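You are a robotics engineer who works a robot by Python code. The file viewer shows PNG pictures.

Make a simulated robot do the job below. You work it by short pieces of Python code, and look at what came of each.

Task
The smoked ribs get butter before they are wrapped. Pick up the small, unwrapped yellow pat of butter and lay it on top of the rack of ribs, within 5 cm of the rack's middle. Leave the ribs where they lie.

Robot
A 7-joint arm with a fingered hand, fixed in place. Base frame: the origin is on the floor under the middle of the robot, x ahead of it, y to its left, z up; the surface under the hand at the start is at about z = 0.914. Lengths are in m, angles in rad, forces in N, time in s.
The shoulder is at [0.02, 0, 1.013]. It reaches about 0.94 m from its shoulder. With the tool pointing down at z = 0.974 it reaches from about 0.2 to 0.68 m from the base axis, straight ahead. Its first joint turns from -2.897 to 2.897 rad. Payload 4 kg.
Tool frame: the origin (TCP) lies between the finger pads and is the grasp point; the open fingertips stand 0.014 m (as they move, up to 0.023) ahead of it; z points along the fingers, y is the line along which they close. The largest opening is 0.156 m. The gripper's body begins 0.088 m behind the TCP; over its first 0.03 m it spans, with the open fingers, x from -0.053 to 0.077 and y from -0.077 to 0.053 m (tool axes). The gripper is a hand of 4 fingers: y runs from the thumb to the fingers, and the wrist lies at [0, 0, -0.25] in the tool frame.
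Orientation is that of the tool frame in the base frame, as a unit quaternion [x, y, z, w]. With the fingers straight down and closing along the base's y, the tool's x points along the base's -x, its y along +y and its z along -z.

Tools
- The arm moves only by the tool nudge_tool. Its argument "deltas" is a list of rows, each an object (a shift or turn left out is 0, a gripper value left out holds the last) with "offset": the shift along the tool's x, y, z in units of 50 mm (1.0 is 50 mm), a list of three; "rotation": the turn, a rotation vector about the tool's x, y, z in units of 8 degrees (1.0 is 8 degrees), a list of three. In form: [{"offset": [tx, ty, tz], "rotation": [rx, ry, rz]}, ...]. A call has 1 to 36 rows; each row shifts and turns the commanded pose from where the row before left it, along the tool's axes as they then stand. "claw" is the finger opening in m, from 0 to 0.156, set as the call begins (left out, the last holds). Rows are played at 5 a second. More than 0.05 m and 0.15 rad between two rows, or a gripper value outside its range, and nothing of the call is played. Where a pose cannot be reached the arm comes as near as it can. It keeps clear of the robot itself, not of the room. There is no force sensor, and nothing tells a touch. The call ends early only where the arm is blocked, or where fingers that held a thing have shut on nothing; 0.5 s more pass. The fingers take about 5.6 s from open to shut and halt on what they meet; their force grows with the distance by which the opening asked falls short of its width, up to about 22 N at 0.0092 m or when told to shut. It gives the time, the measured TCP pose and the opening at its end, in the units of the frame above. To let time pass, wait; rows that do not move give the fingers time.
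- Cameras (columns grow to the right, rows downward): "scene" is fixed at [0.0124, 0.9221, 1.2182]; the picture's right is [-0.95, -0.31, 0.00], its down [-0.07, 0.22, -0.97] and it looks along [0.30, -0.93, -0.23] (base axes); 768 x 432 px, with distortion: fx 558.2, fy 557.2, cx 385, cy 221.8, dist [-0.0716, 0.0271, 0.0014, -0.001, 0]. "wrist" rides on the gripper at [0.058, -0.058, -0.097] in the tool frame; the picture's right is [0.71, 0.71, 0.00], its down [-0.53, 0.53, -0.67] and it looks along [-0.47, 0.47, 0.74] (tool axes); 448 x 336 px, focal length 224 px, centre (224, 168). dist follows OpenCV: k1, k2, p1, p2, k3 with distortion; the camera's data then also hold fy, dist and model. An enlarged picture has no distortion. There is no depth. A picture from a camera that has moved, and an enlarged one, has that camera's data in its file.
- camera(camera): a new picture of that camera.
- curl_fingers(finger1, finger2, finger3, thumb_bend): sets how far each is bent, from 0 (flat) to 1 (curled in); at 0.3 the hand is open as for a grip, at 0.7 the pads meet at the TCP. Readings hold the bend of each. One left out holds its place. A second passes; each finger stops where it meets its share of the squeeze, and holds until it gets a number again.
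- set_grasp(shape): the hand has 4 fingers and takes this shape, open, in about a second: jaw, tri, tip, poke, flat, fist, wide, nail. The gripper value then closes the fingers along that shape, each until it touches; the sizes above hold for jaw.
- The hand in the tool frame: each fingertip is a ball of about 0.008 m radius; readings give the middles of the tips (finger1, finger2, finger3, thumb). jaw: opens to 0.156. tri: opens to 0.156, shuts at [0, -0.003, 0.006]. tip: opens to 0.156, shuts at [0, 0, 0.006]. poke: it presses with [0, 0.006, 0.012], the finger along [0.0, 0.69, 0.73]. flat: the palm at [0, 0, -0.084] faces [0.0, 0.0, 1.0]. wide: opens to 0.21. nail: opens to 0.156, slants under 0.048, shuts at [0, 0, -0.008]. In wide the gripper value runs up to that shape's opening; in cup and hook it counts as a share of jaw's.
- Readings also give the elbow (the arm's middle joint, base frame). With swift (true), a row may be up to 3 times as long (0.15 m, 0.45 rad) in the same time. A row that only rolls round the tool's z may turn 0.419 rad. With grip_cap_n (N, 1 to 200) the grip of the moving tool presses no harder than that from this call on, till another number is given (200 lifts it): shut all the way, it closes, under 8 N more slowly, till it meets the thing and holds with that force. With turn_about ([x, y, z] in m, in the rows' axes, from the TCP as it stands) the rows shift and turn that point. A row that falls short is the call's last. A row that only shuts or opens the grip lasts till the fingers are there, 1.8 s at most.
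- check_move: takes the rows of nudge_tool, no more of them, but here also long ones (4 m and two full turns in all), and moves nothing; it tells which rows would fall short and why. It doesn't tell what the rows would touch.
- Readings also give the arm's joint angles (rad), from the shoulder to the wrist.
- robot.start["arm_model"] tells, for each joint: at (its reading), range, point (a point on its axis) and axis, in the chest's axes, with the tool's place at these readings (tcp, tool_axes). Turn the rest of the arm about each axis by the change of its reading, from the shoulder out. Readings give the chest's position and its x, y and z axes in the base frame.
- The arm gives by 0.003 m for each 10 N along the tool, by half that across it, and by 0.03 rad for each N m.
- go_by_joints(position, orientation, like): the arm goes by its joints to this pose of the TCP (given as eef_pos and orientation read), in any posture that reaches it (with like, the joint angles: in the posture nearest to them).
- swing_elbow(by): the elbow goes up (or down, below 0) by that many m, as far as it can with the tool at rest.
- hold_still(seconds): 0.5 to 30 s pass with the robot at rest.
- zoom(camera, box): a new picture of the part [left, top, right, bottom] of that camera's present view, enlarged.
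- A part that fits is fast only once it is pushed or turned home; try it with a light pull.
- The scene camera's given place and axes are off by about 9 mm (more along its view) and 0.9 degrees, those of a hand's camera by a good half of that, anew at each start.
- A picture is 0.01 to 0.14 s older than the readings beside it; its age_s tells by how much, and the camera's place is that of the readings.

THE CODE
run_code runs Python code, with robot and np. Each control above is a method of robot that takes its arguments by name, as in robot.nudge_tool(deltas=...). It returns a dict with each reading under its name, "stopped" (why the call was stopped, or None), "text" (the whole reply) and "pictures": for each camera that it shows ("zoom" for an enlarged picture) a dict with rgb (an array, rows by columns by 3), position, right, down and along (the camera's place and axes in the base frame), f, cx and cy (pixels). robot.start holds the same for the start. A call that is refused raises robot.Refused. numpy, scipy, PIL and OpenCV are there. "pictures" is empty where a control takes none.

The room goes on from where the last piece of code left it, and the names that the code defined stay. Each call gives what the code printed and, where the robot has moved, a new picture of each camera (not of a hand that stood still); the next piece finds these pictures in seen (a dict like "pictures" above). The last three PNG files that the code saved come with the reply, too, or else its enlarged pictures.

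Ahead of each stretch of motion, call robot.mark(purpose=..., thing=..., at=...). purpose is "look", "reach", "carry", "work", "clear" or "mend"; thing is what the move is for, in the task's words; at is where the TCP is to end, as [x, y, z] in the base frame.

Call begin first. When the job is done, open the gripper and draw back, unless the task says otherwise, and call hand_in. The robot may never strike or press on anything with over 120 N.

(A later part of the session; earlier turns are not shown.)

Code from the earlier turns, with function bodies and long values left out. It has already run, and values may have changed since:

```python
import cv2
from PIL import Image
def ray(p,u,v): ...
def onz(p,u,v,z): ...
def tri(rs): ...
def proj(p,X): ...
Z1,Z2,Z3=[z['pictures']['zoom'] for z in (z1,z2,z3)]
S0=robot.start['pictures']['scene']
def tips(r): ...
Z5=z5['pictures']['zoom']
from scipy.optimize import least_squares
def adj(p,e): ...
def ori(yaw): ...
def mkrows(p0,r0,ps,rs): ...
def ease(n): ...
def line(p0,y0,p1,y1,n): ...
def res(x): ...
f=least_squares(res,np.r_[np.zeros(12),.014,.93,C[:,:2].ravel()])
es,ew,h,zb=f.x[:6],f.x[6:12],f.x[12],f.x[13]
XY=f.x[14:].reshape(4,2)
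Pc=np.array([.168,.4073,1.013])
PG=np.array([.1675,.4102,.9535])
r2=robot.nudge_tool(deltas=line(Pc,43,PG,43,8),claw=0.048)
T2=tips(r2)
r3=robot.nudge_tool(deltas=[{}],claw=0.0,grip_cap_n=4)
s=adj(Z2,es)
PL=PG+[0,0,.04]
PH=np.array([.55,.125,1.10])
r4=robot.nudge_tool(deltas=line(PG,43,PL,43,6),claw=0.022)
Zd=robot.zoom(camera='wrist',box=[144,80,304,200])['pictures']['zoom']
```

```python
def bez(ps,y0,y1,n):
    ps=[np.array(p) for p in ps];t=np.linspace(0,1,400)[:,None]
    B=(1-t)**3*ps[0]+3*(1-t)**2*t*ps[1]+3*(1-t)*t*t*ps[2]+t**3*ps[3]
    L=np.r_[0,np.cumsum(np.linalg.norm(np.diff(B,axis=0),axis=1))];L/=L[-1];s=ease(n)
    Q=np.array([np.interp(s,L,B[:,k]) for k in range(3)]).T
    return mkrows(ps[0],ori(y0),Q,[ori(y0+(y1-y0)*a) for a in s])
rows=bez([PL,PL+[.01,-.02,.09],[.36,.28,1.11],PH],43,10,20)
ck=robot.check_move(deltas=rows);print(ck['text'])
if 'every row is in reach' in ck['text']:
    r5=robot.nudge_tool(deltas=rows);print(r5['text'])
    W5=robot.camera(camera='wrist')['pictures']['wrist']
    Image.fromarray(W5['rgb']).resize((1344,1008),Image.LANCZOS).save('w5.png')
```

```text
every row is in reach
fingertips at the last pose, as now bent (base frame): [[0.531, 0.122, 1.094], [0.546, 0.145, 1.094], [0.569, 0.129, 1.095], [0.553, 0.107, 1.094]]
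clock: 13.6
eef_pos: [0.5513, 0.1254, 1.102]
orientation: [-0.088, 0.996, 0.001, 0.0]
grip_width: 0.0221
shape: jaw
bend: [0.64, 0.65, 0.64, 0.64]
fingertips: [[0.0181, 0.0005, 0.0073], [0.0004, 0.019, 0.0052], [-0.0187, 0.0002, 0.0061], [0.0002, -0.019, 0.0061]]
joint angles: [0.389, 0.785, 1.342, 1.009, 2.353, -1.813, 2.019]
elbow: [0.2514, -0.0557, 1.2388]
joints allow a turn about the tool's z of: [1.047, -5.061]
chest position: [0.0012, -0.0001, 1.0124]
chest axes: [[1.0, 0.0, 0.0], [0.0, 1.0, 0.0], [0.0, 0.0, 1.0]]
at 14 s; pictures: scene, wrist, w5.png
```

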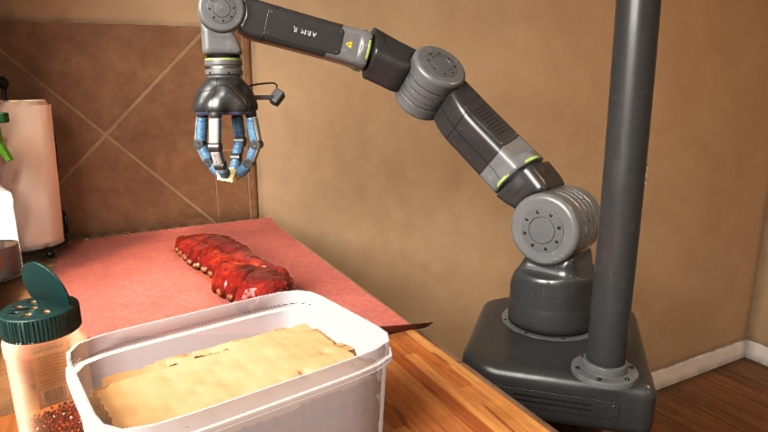

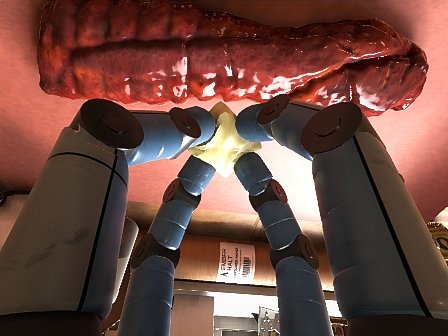

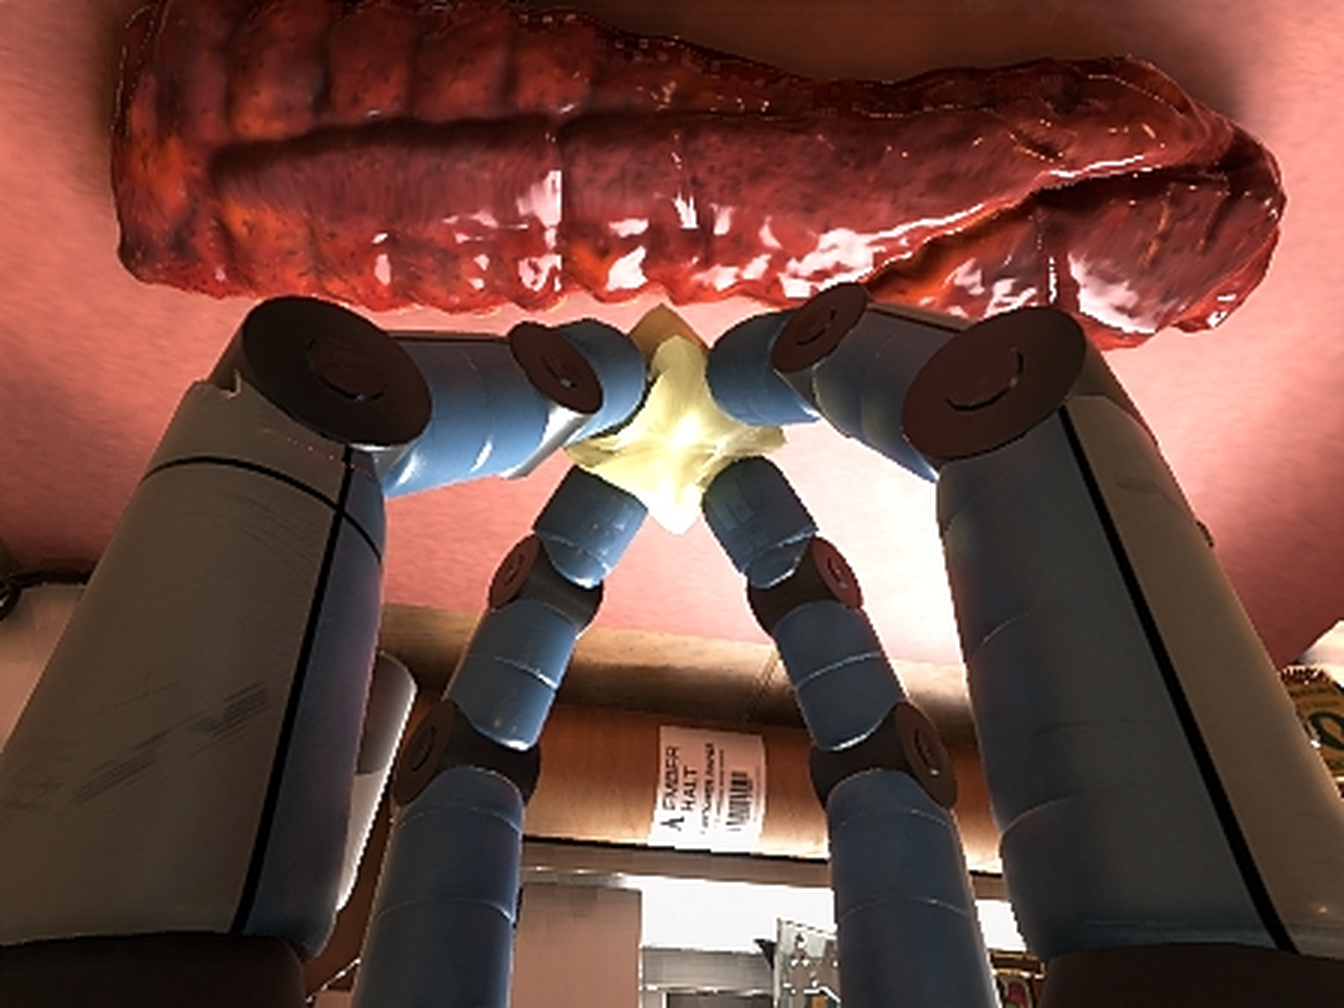

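```python
ew2=ew*0.7
w=adj(W5,ew2)
out=np.array([(135,0),(113,100),(112,180),(122,265),(160,285),(260,298),(430,313),(540,308),(620,302),(780,305),(950,335),(1110,350),(1220,328),(1265,280),(1287,200),(1270,150),(1190,95),(1130,58),(1000,65),(880,80),(780,72),(680,40),(590,15),(500,-8),(300,-20)])/3
O=np.array([onz(w,*p,.93) for p in out]);print(O)
rc=cv2.minAreaRect((O[:,:2]*1000).astype(np.float32));print(rc)
M=cv2.moments((O[:,:2]*1000).astype(np.float32));print(M['m10']/M['m00'],M['m01']/M['m00'])
Zf=robot.zoom(camera='wrist',box=[150,0,310,120])['pictures']['zoom']
Zg=robot.zoom(camera='scene',box=[170,228,298,300])['pictures']['zoom']
Zh=robot.zoom(camera='scene',box=[165,130,293,202])['pictures']['zoom']
print([proj(adj(Zh,es),x) for x in tips(r5)])
Image.fromarray(Zf['rgb']).resize((1344,1008),Image.LANCZOS).save('zf.png')
im=cv2.resize(Zg['rgb'],None,fx=2,fy=2,interpolation=cv2.INTER_CUBIC)
for z in np.arange(.92,.98,.01):
    u=proj(adj(Zg,es),[rc[0][0]/1000,rc[0][1]/1000,z])*2
    cv2.circle(im,(int(u[0]),int(u[1])),3,(0,255,255),-1);cv2.putText(im,'%.2f'%z,(int(u[0])+6,int(u[1])+4),0,.45,(0,255,255))
Image.fromarray(im).save('zg.png');Image.fromarray(Zh['rgb']).save('zh.png')
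```

```text
[[ 0.6597 -0.0141  0.93  ]
 [ 0.694  -0.0042  0.93  ]
 [ 0.721   0.0085  0.93  ]
 [ 0.7509  0.027   0.93  ]
 [ 0.7467  0.0402  0.93  ]
 [ 0.718   0.067   0.93  ]
 [ 0.665   0.1121  0.93  ]
 [ 0.6252  0.137   0.93  ]
 [ 0.5959  0.1542  0.93  ]
 [ 0.5415  0.1936  0.93  ]
 [ 0.4876  0.248   0.93  ]
 [ 0.4322  0.2955  0.93  ]
 [ 0.391   0.3112  0.93  ]
 [ 0.3733  0.2974  0.93  ]
 [ 0.3639  0.2658  0.93  ]
 [ 0.3678  0.242   0.93  ]
 [ 0.3889  0.2063  0.93  ]
 [ 0.4037  0.1829  0.93  ]
 [ 0.4398  0.1602  0.93  ]
 [ 0.4745  0.1413  0.93  ]
 [ 0.5012  0.1199  0.93  ]
 [ 0.5238  0.0933  0.93  ]
 [ 0.5437  0.0713  0.93  ]
 [ 0.5632  0.0505  0.93  ]
 [ 0.6123  0.0127  0.93  ]]
((542.7058715820312, 137.5664825439453), (111.32325744628906, 463.9651794433594), 51.767234802246094)
547.1969104099062 138.089646038949
[array([439.7434, 253.6616]), array([352.3275, 253.8893]), array([316.474 , 246.7974]), array([407.0538, 239.2304])]
at 14 s; pictures: zf.png, zg.png, zh.png
```

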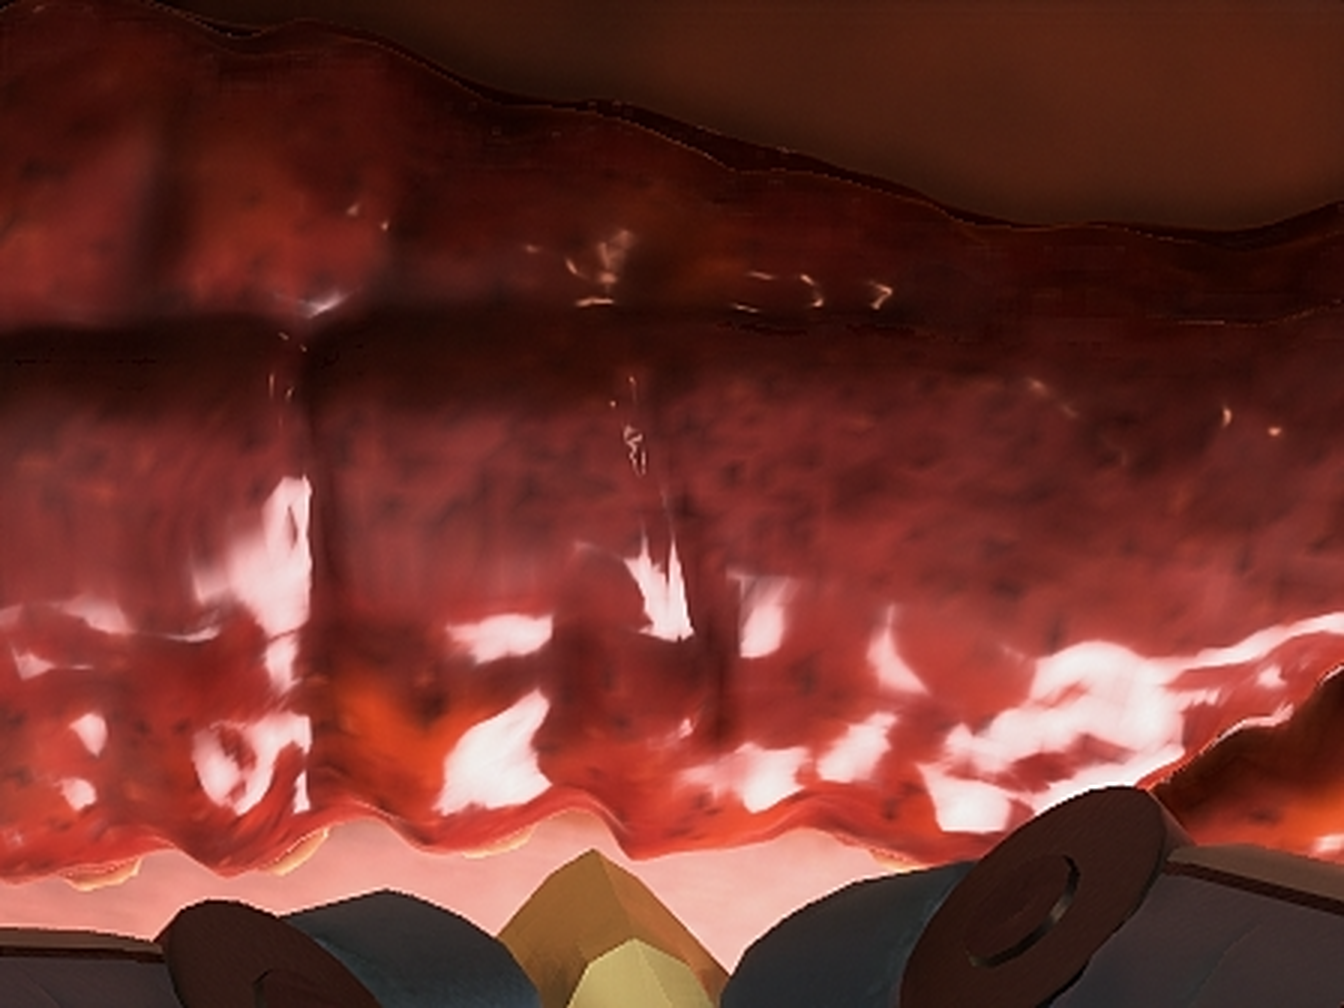

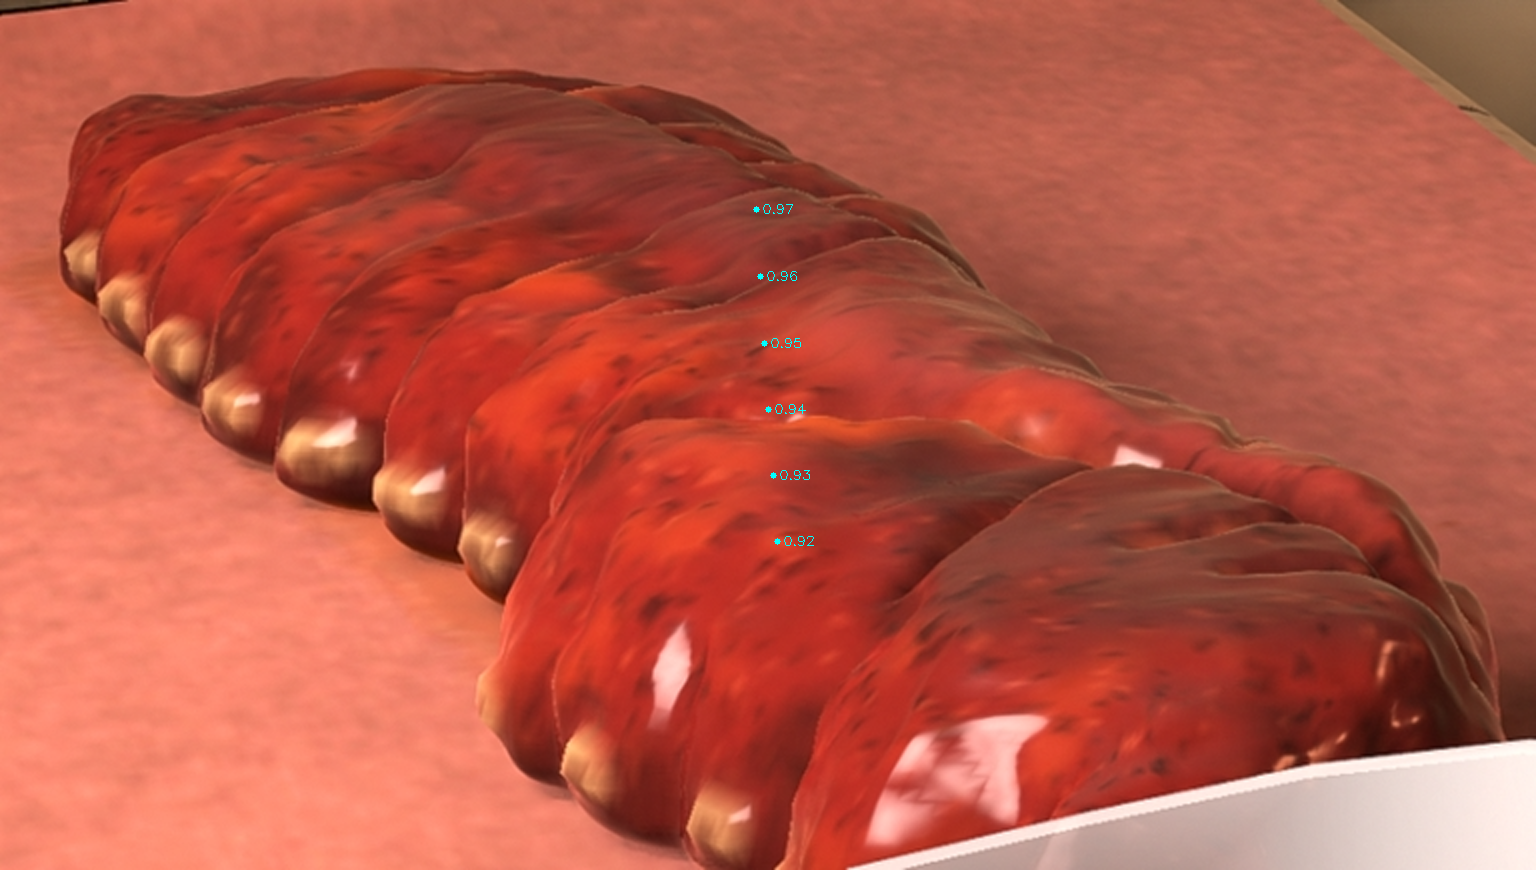

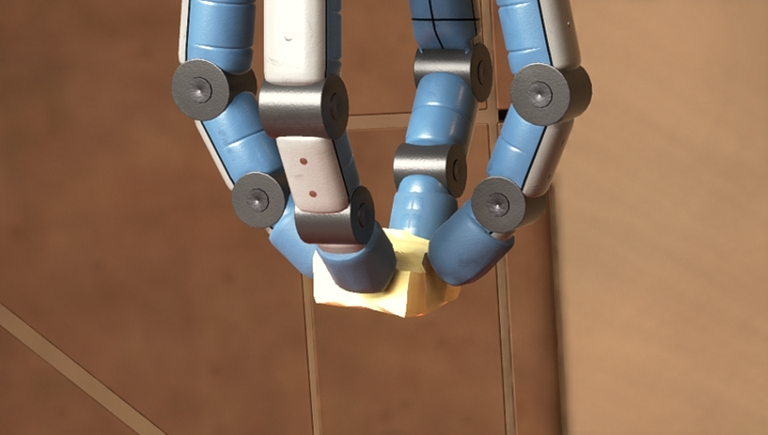

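```python
T5=tips(r5)
res_old=res
def res2(x):
    r=res_old(x)
    for t,o in zip(T5,[(452,260),(365,264),(324,255),(415,246)]): r+=list((proj(adj(Zh,x[:6]),t)-o)/6)
    return r
f=least_squares(res2,f.x);es,ew,h,zb=f.x[:6],f.x[6:12],f.x[12],f.x[13];print(f.x[:14],f.cost);ew2=ew*.7
wf=adj(Zf,ew2);sg=adj(Zg,es)
print('orange',tri([ray(wf,390/3,730/3),ray(sg,550/2,290/2)]))
for a,b in [((100,880),(225,410)),((290,865),(300,455)),((495,850),(385,490))]:
    print('bone',tri([ray(wf,a[0]/3,a[1]/3),ray(sg,b[0]/2,b[1]/2)]))
def prof(wa,wb,pts):
    o,d1=ray(wf,wa[0]/3,wa[1]/3);_,d2=ray(wf,wb[0]/3,wb[1]/3);n=np.cross(d1,d2)
    for p in pts:
        os_,d=ray(sg,p[0]/2,p[1]/2);X=os_+d*((o-os_)@n)/(d@n);print(p,X,proj(wf,X)*3)
print('rib6');prof((370,350),(370,780),[(385,470),(410,370),(470,295),(560,265),(640,245),(700,205),(770,187),(830,203),(890,230)])
print('rib7');prof((700,350),(660,780),[(468,420),(520,360),(570,320),(640,295),(720,300),(800,260),(880,238),(950,265),(1050,340)])
Zd=robot.zoom(camera='wrist',box=[144,80,304,200])['pictures']['zoom']
```

```text
[ 0.002  -0.0022 -0.0061  0.0093 -0.0062  0.0004  0.0005  0.0034  0.0056
 -0.0064 -0.0016 -0.0005  0.0135  0.9382] 6.669401602573433
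orange (array([0.5882, 0.1275, 0.9528]), [0.0007, 0.0007])
bone (array([0.6481, 0.1269, 0.9283]), [0.0009, 0.0009])
bone (array([0.623 , 0.1419, 0.9279]), [0.0012, 0.0012])
bone (array([0.5959, 0.1575, 0.9298]), [0.0018, 0.0018])
rib6
(385, 470) [0.6081 0.1437 0.9281] [370.021  829.4788]
(410, 370) [0.6042 0.1414 0.9432] [370.021  848.5412]
(470, 295) [0.5975 0.135  0.9535] [370.021  819.9179]
(560, 265) [0.5888 0.1249 0.9562] [370.0208 731.6298]
(640, 245) [0.581  0.1159 0.9575] [370.0207 642.3169]
(700, 205) [0.5747 0.1092 0.9625] [370.0206 580.3668]
(770, 187) [0.5678 0.1011 0.9638] [370.0204 488.8524]
(830, 203) [0.5623 0.0939 0.9599] [370.0203 392.7241]
(890, 230) [0.5568 0.0866 0.9542] [370.0201 289.1198]
rib7
(468, 420) [0.5746 0.1684 0.9462] [649.5776 892.7908]
(520, 360) [0.5698 0.162  0.9537] [652.2077 864.519 ]
(570, 320) [0.5653 0.156  0.9584] [655.6243 827.7924]
(640, 295) [0.5589 0.148  0.9605] [661.9663 759.6201]
(720, 300) [0.5516 0.1392 0.958 ] [670.961  662.9326]
(800, 260) [0.5441 0.1297 0.9621] [679.2411 573.9275]
(880, 238) [0.5366 0.1203 0.9636] [688.9735 469.3101]
(950, 265) [0.53   0.1127 0.958 ] [699.3004 358.303 ]
(1050, 340) [0.5204 0.1021 0.9444] [715.2171 187.2081]
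at 14 s; pictures: 037_zoom.png
```

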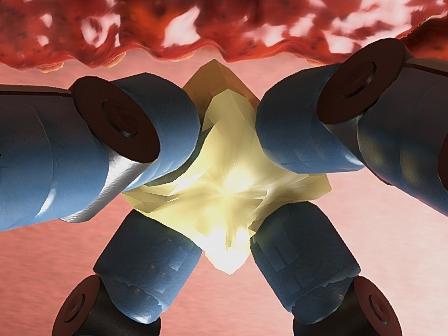

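```python
PHc=np.array([.551,.1254,1.1012]);PP=np.array([.544,.135,.980])
robot.mark(purpose='carry',thing='pat of butter',at=PP.tolist())
r6=robot.nudge_tool(deltas=line(PHc,10,PP,10,12));print(r6['text'])
Zi=robot.zoom(camera='scene',box=[170,215,298,287])['pictures']['zoom']
Zj=robot.zoom(camera='wrist',box=[144,80,304,200])['pictures']['zoom']
print([proj(adj(Zi,es),x) for x in tips(r6)])
```

```text
clock: 16.6
eef_pos: [0.5425, 0.1357, 0.98]
orientation: [-0.088, 0.996, 0.0, 0.0]
grip_width: 0.021
shape: jaw
bend: [0.64, 0.64, 0.64, 0.64]
fingertips: [[0.0181, 0.0005, 0.0073], [-0.0015, 0.0192, 0.0057], [-0.0194, -0.0004, 0.0067], [0.0002, -0.019, 0.0061]]
joint angles: [0.517, 0.848, 1.328, 1.368, 2.323, -1.524, 2.136]
elbow: [0.2581, -0.0902, 1.2223]
joints allow a turn about the tool's z of: [1.047, -5.236]
chest position: [0.0012, -0.0001, 1.0124]
chest axes: [[1.0, 0.0, 0.0], [0.0, 1.0, 0.0], [0.0, 0.0, 1.0]]
[array([449.8026, 180.8023]), array([357.7117, 190.084 ]), array([327.1639, 173.3213]), array([417.1071, 157.3656])]
at 17 s; pictures: scene, wrist, 039_zoom.png, 040_zoom.png
```

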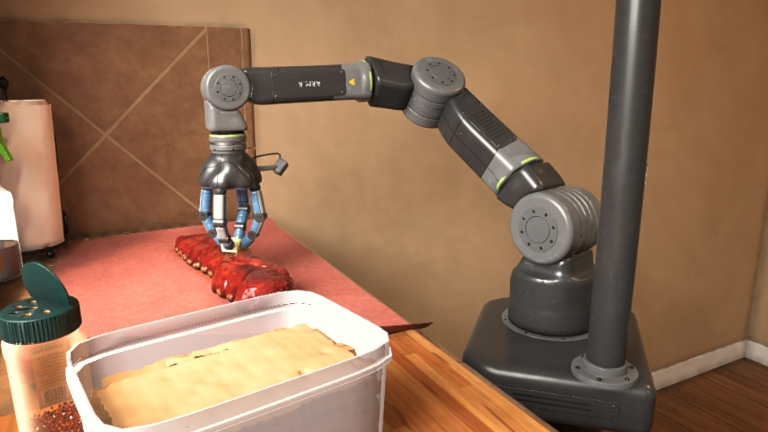

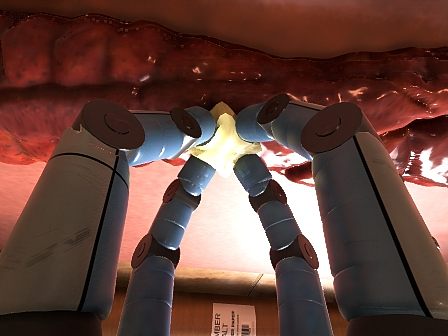

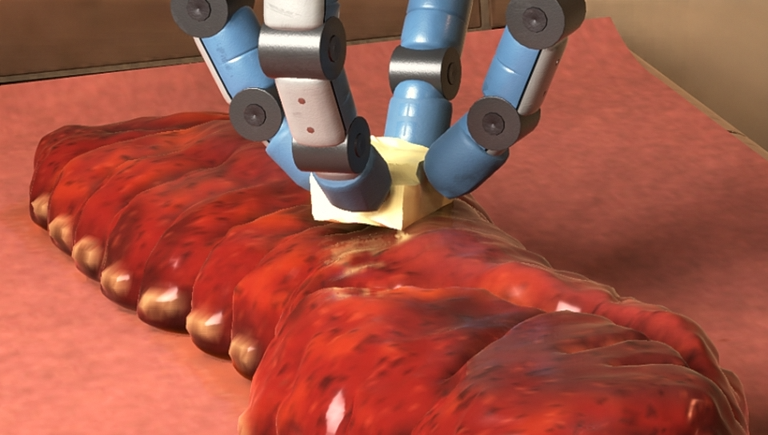

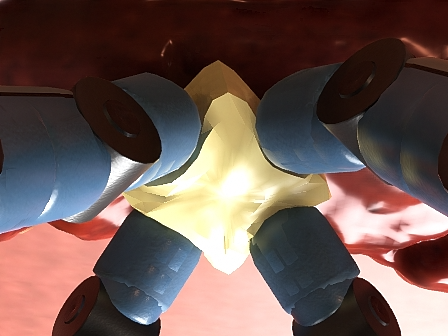

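```python
PE=PP+[0,0,.13]
robot.mark(purpose='clear',thing='pat of butter',at=PE.tolist())
r7=robot.nudge_tool(deltas=[{}],claw=0.055,grip_cap_n=200);print(r7['text'])
Zi=robot.zoom(camera='scene',box=[170,215,298,287])['pictures']['zoom']
Zj=robot.zoom(camera='wrist',box=[144,80,304,200])['pictures']['zoom']
```

```text
clock: 17.5
eef_pos: [0.5422, 0.1357, 0.9796]
orientation: [-0.089, 0.996, 0.001, 0.0]
grip_width: 0.054
shape: jaw
bend: [0.56, 0.56, 0.56, 0.56]
fingertips: [[0.0361, 0.0004, 0.0068], [-0.0005, 0.0346, 0.0058], [-0.0361, -0.001, 0.0059], [-0.0002, -0.0345, 0.0054]]
joint angles: [0.517, 0.848, 1.328, 1.37, 2.325, -1.524, 2.136]
elbow: [0.2581, -0.0902, 1.2223]
joints allow a turn about the tool's z of: [1.047, -5.236]
chest position: [0.0012, -0.0001, 1.0124]
chest axes: [[1.0, 0.0, 0.0], [0.0, 1.0, 0.0], [0.0, 0.0, 1.0]]
at 18 s; pictures: scene, wrist, 043_zoom.png, 044_zoom.png
```

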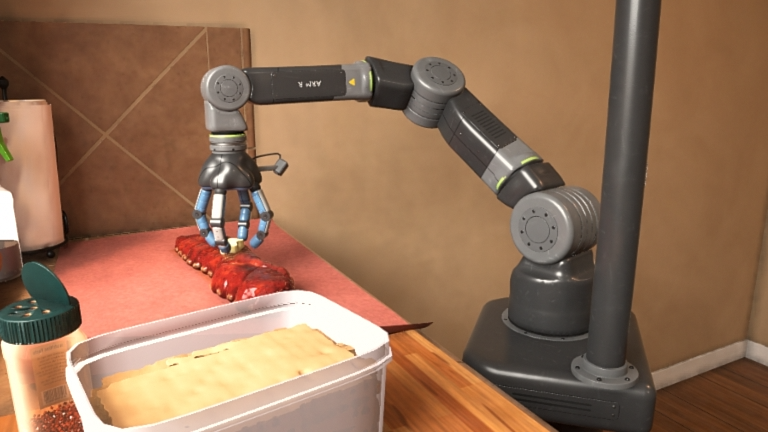

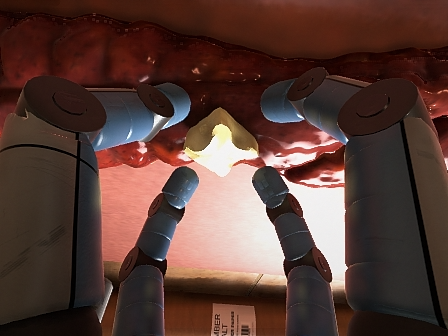

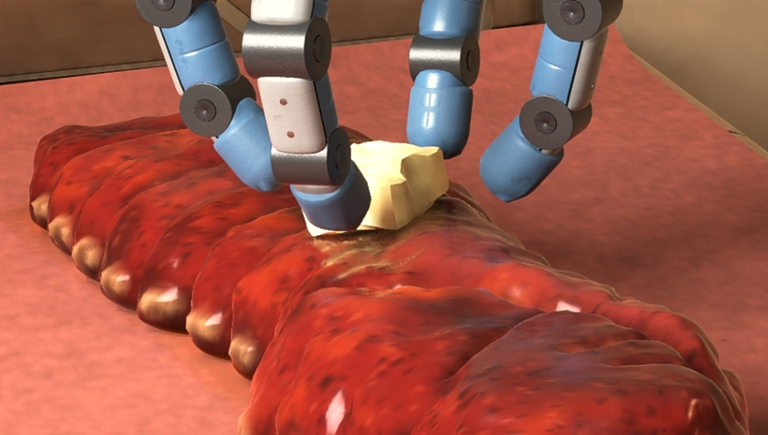

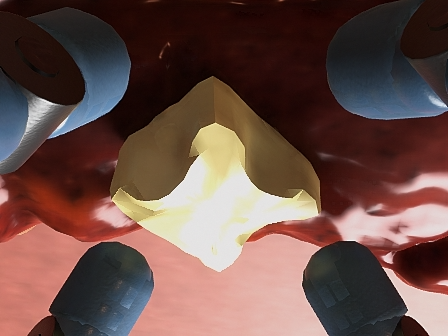

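```python
r8=robot.nudge_tool(deltas=line(PP,10,PE,10,14),claw=0.156);print(r8['text'])
Zk=robot.zoom(camera='scene',box=[170,215,298,287])['pictures']['zoom']
Zl=robot.zoom(camera='wrist',box=[150,0,310,120])['pictures']['zoom']
```

```text
clock: 20.6
eef_pos: [0.5426, 0.136, 1.1095]
orientation: [-0.089, 0.996, 0.001, 0.0]
grip_width: 0.1544
shape: jaw
bend: [0.3, 0.3, 0.3, 0.3]
fingertips: [[0.0859, -0.0002, 0.0059], [0.0003, 0.0866, 0.0057], [-0.0862, -0.0002, 0.0064], [-0.0007, -0.0864, 0.0056]]
joint angles: [0.37, 0.763, 1.33, 1.002, 2.377, -1.824, 2.028]
elbow: [0.2489, -0.0517, 1.2432]
joints allow a turn about the tool's z of: [1.047, -5.061]
chest position: [0.0012, -0.0001, 1.0124]
chest axes: [[1.0, 0.0, 0.0], [0.0, 1.0, 0.0], [0.0, 0.0, 1.0]]
at 21 s; pictures: scene, wrist, 047_zoom.png, 048_zoom.png
```

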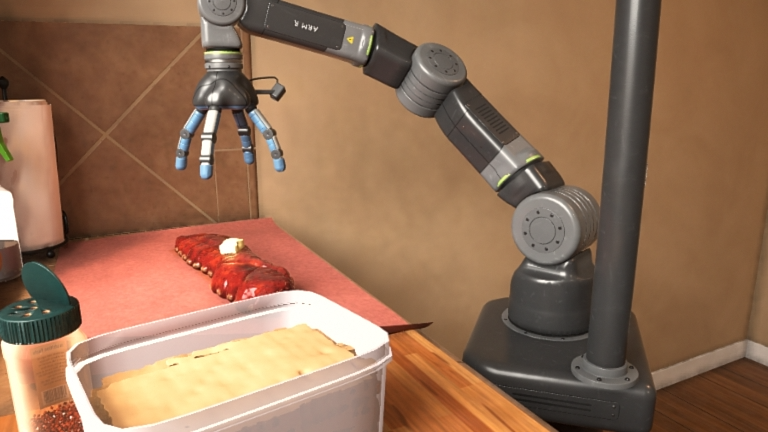

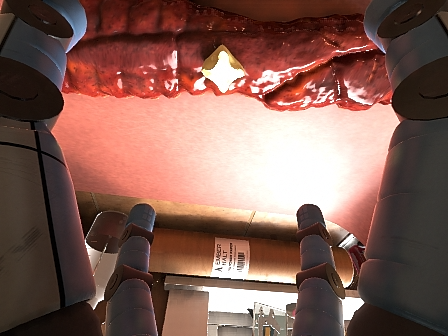

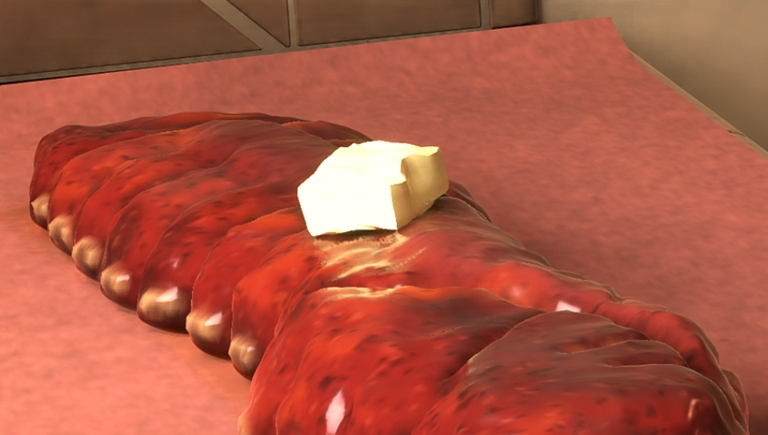

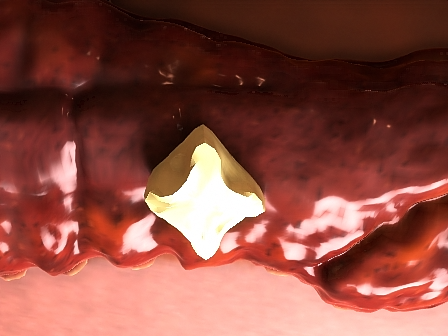

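```python
X,e=tri([ray(adj(Zk,es),374,188),ray(adj(Zl,ew2),205,194)]);print(X,e,np.linalg.norm(X[:2]-[.545,.138]))
import time;time.sleep(3)
Zm=robot.zoom(camera='scene',box=[170,215,298,287])['pictures']['zoom']
for Z in (Zk,Zm):
    m=(Z['rgb'][130:236,280:460,1]>190);print(np.argwhere(m).mean(0),m.sum())
S9=robot.camera(camera='scene')['pictures']['scene']
Image.fromarray(np.vstack([S0['rgb'],S9['rgb'],np.clip(np.abs(S0['rgb'].astype(int)-S9['rgb'])*3,0,255).astype(np.uint8)])).save('cmp.png')
```

```text
[0.546  0.1366 0.9694] [0.0015, 0.0015] 0.0016951493109789986
[56.5845 76.7735] 8045
[56.582  76.7593] 8043
at 21 s; pictures: cmp.png
```

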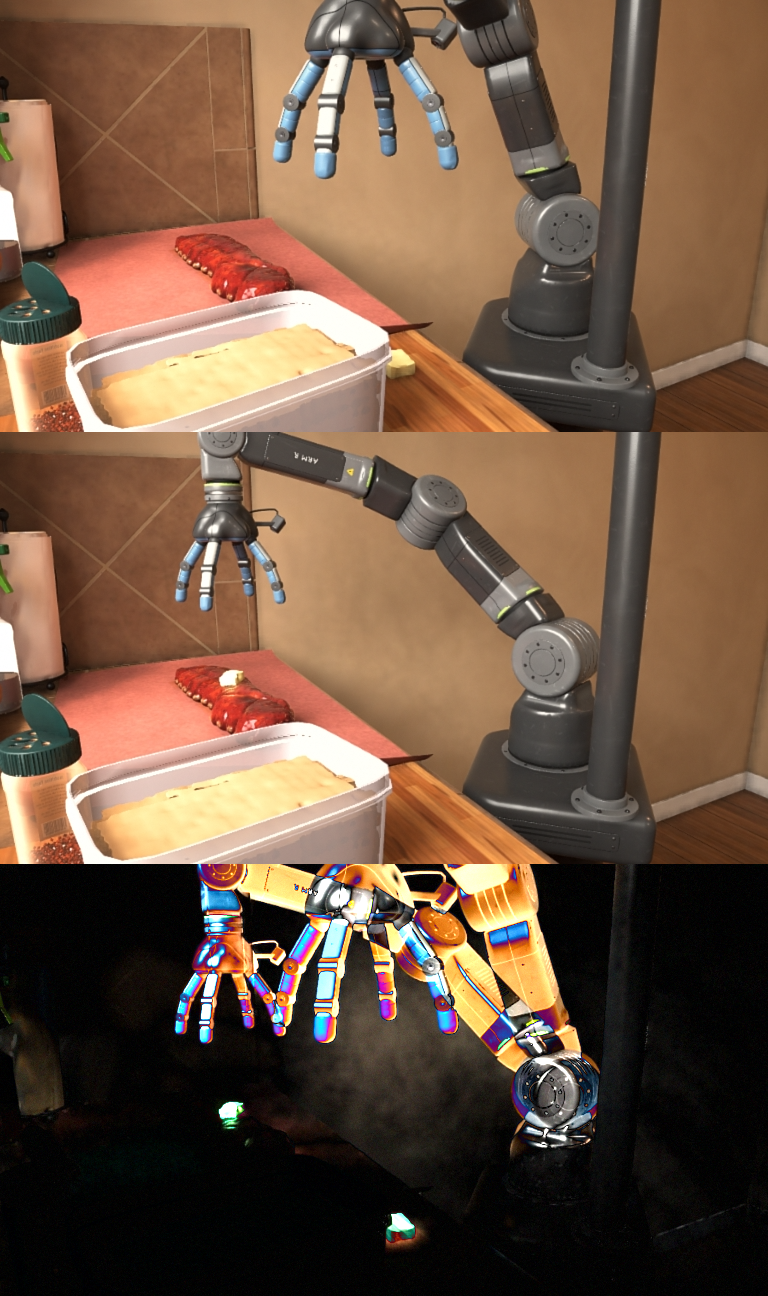

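Request:
hand_in()

```text
Handed in.
```

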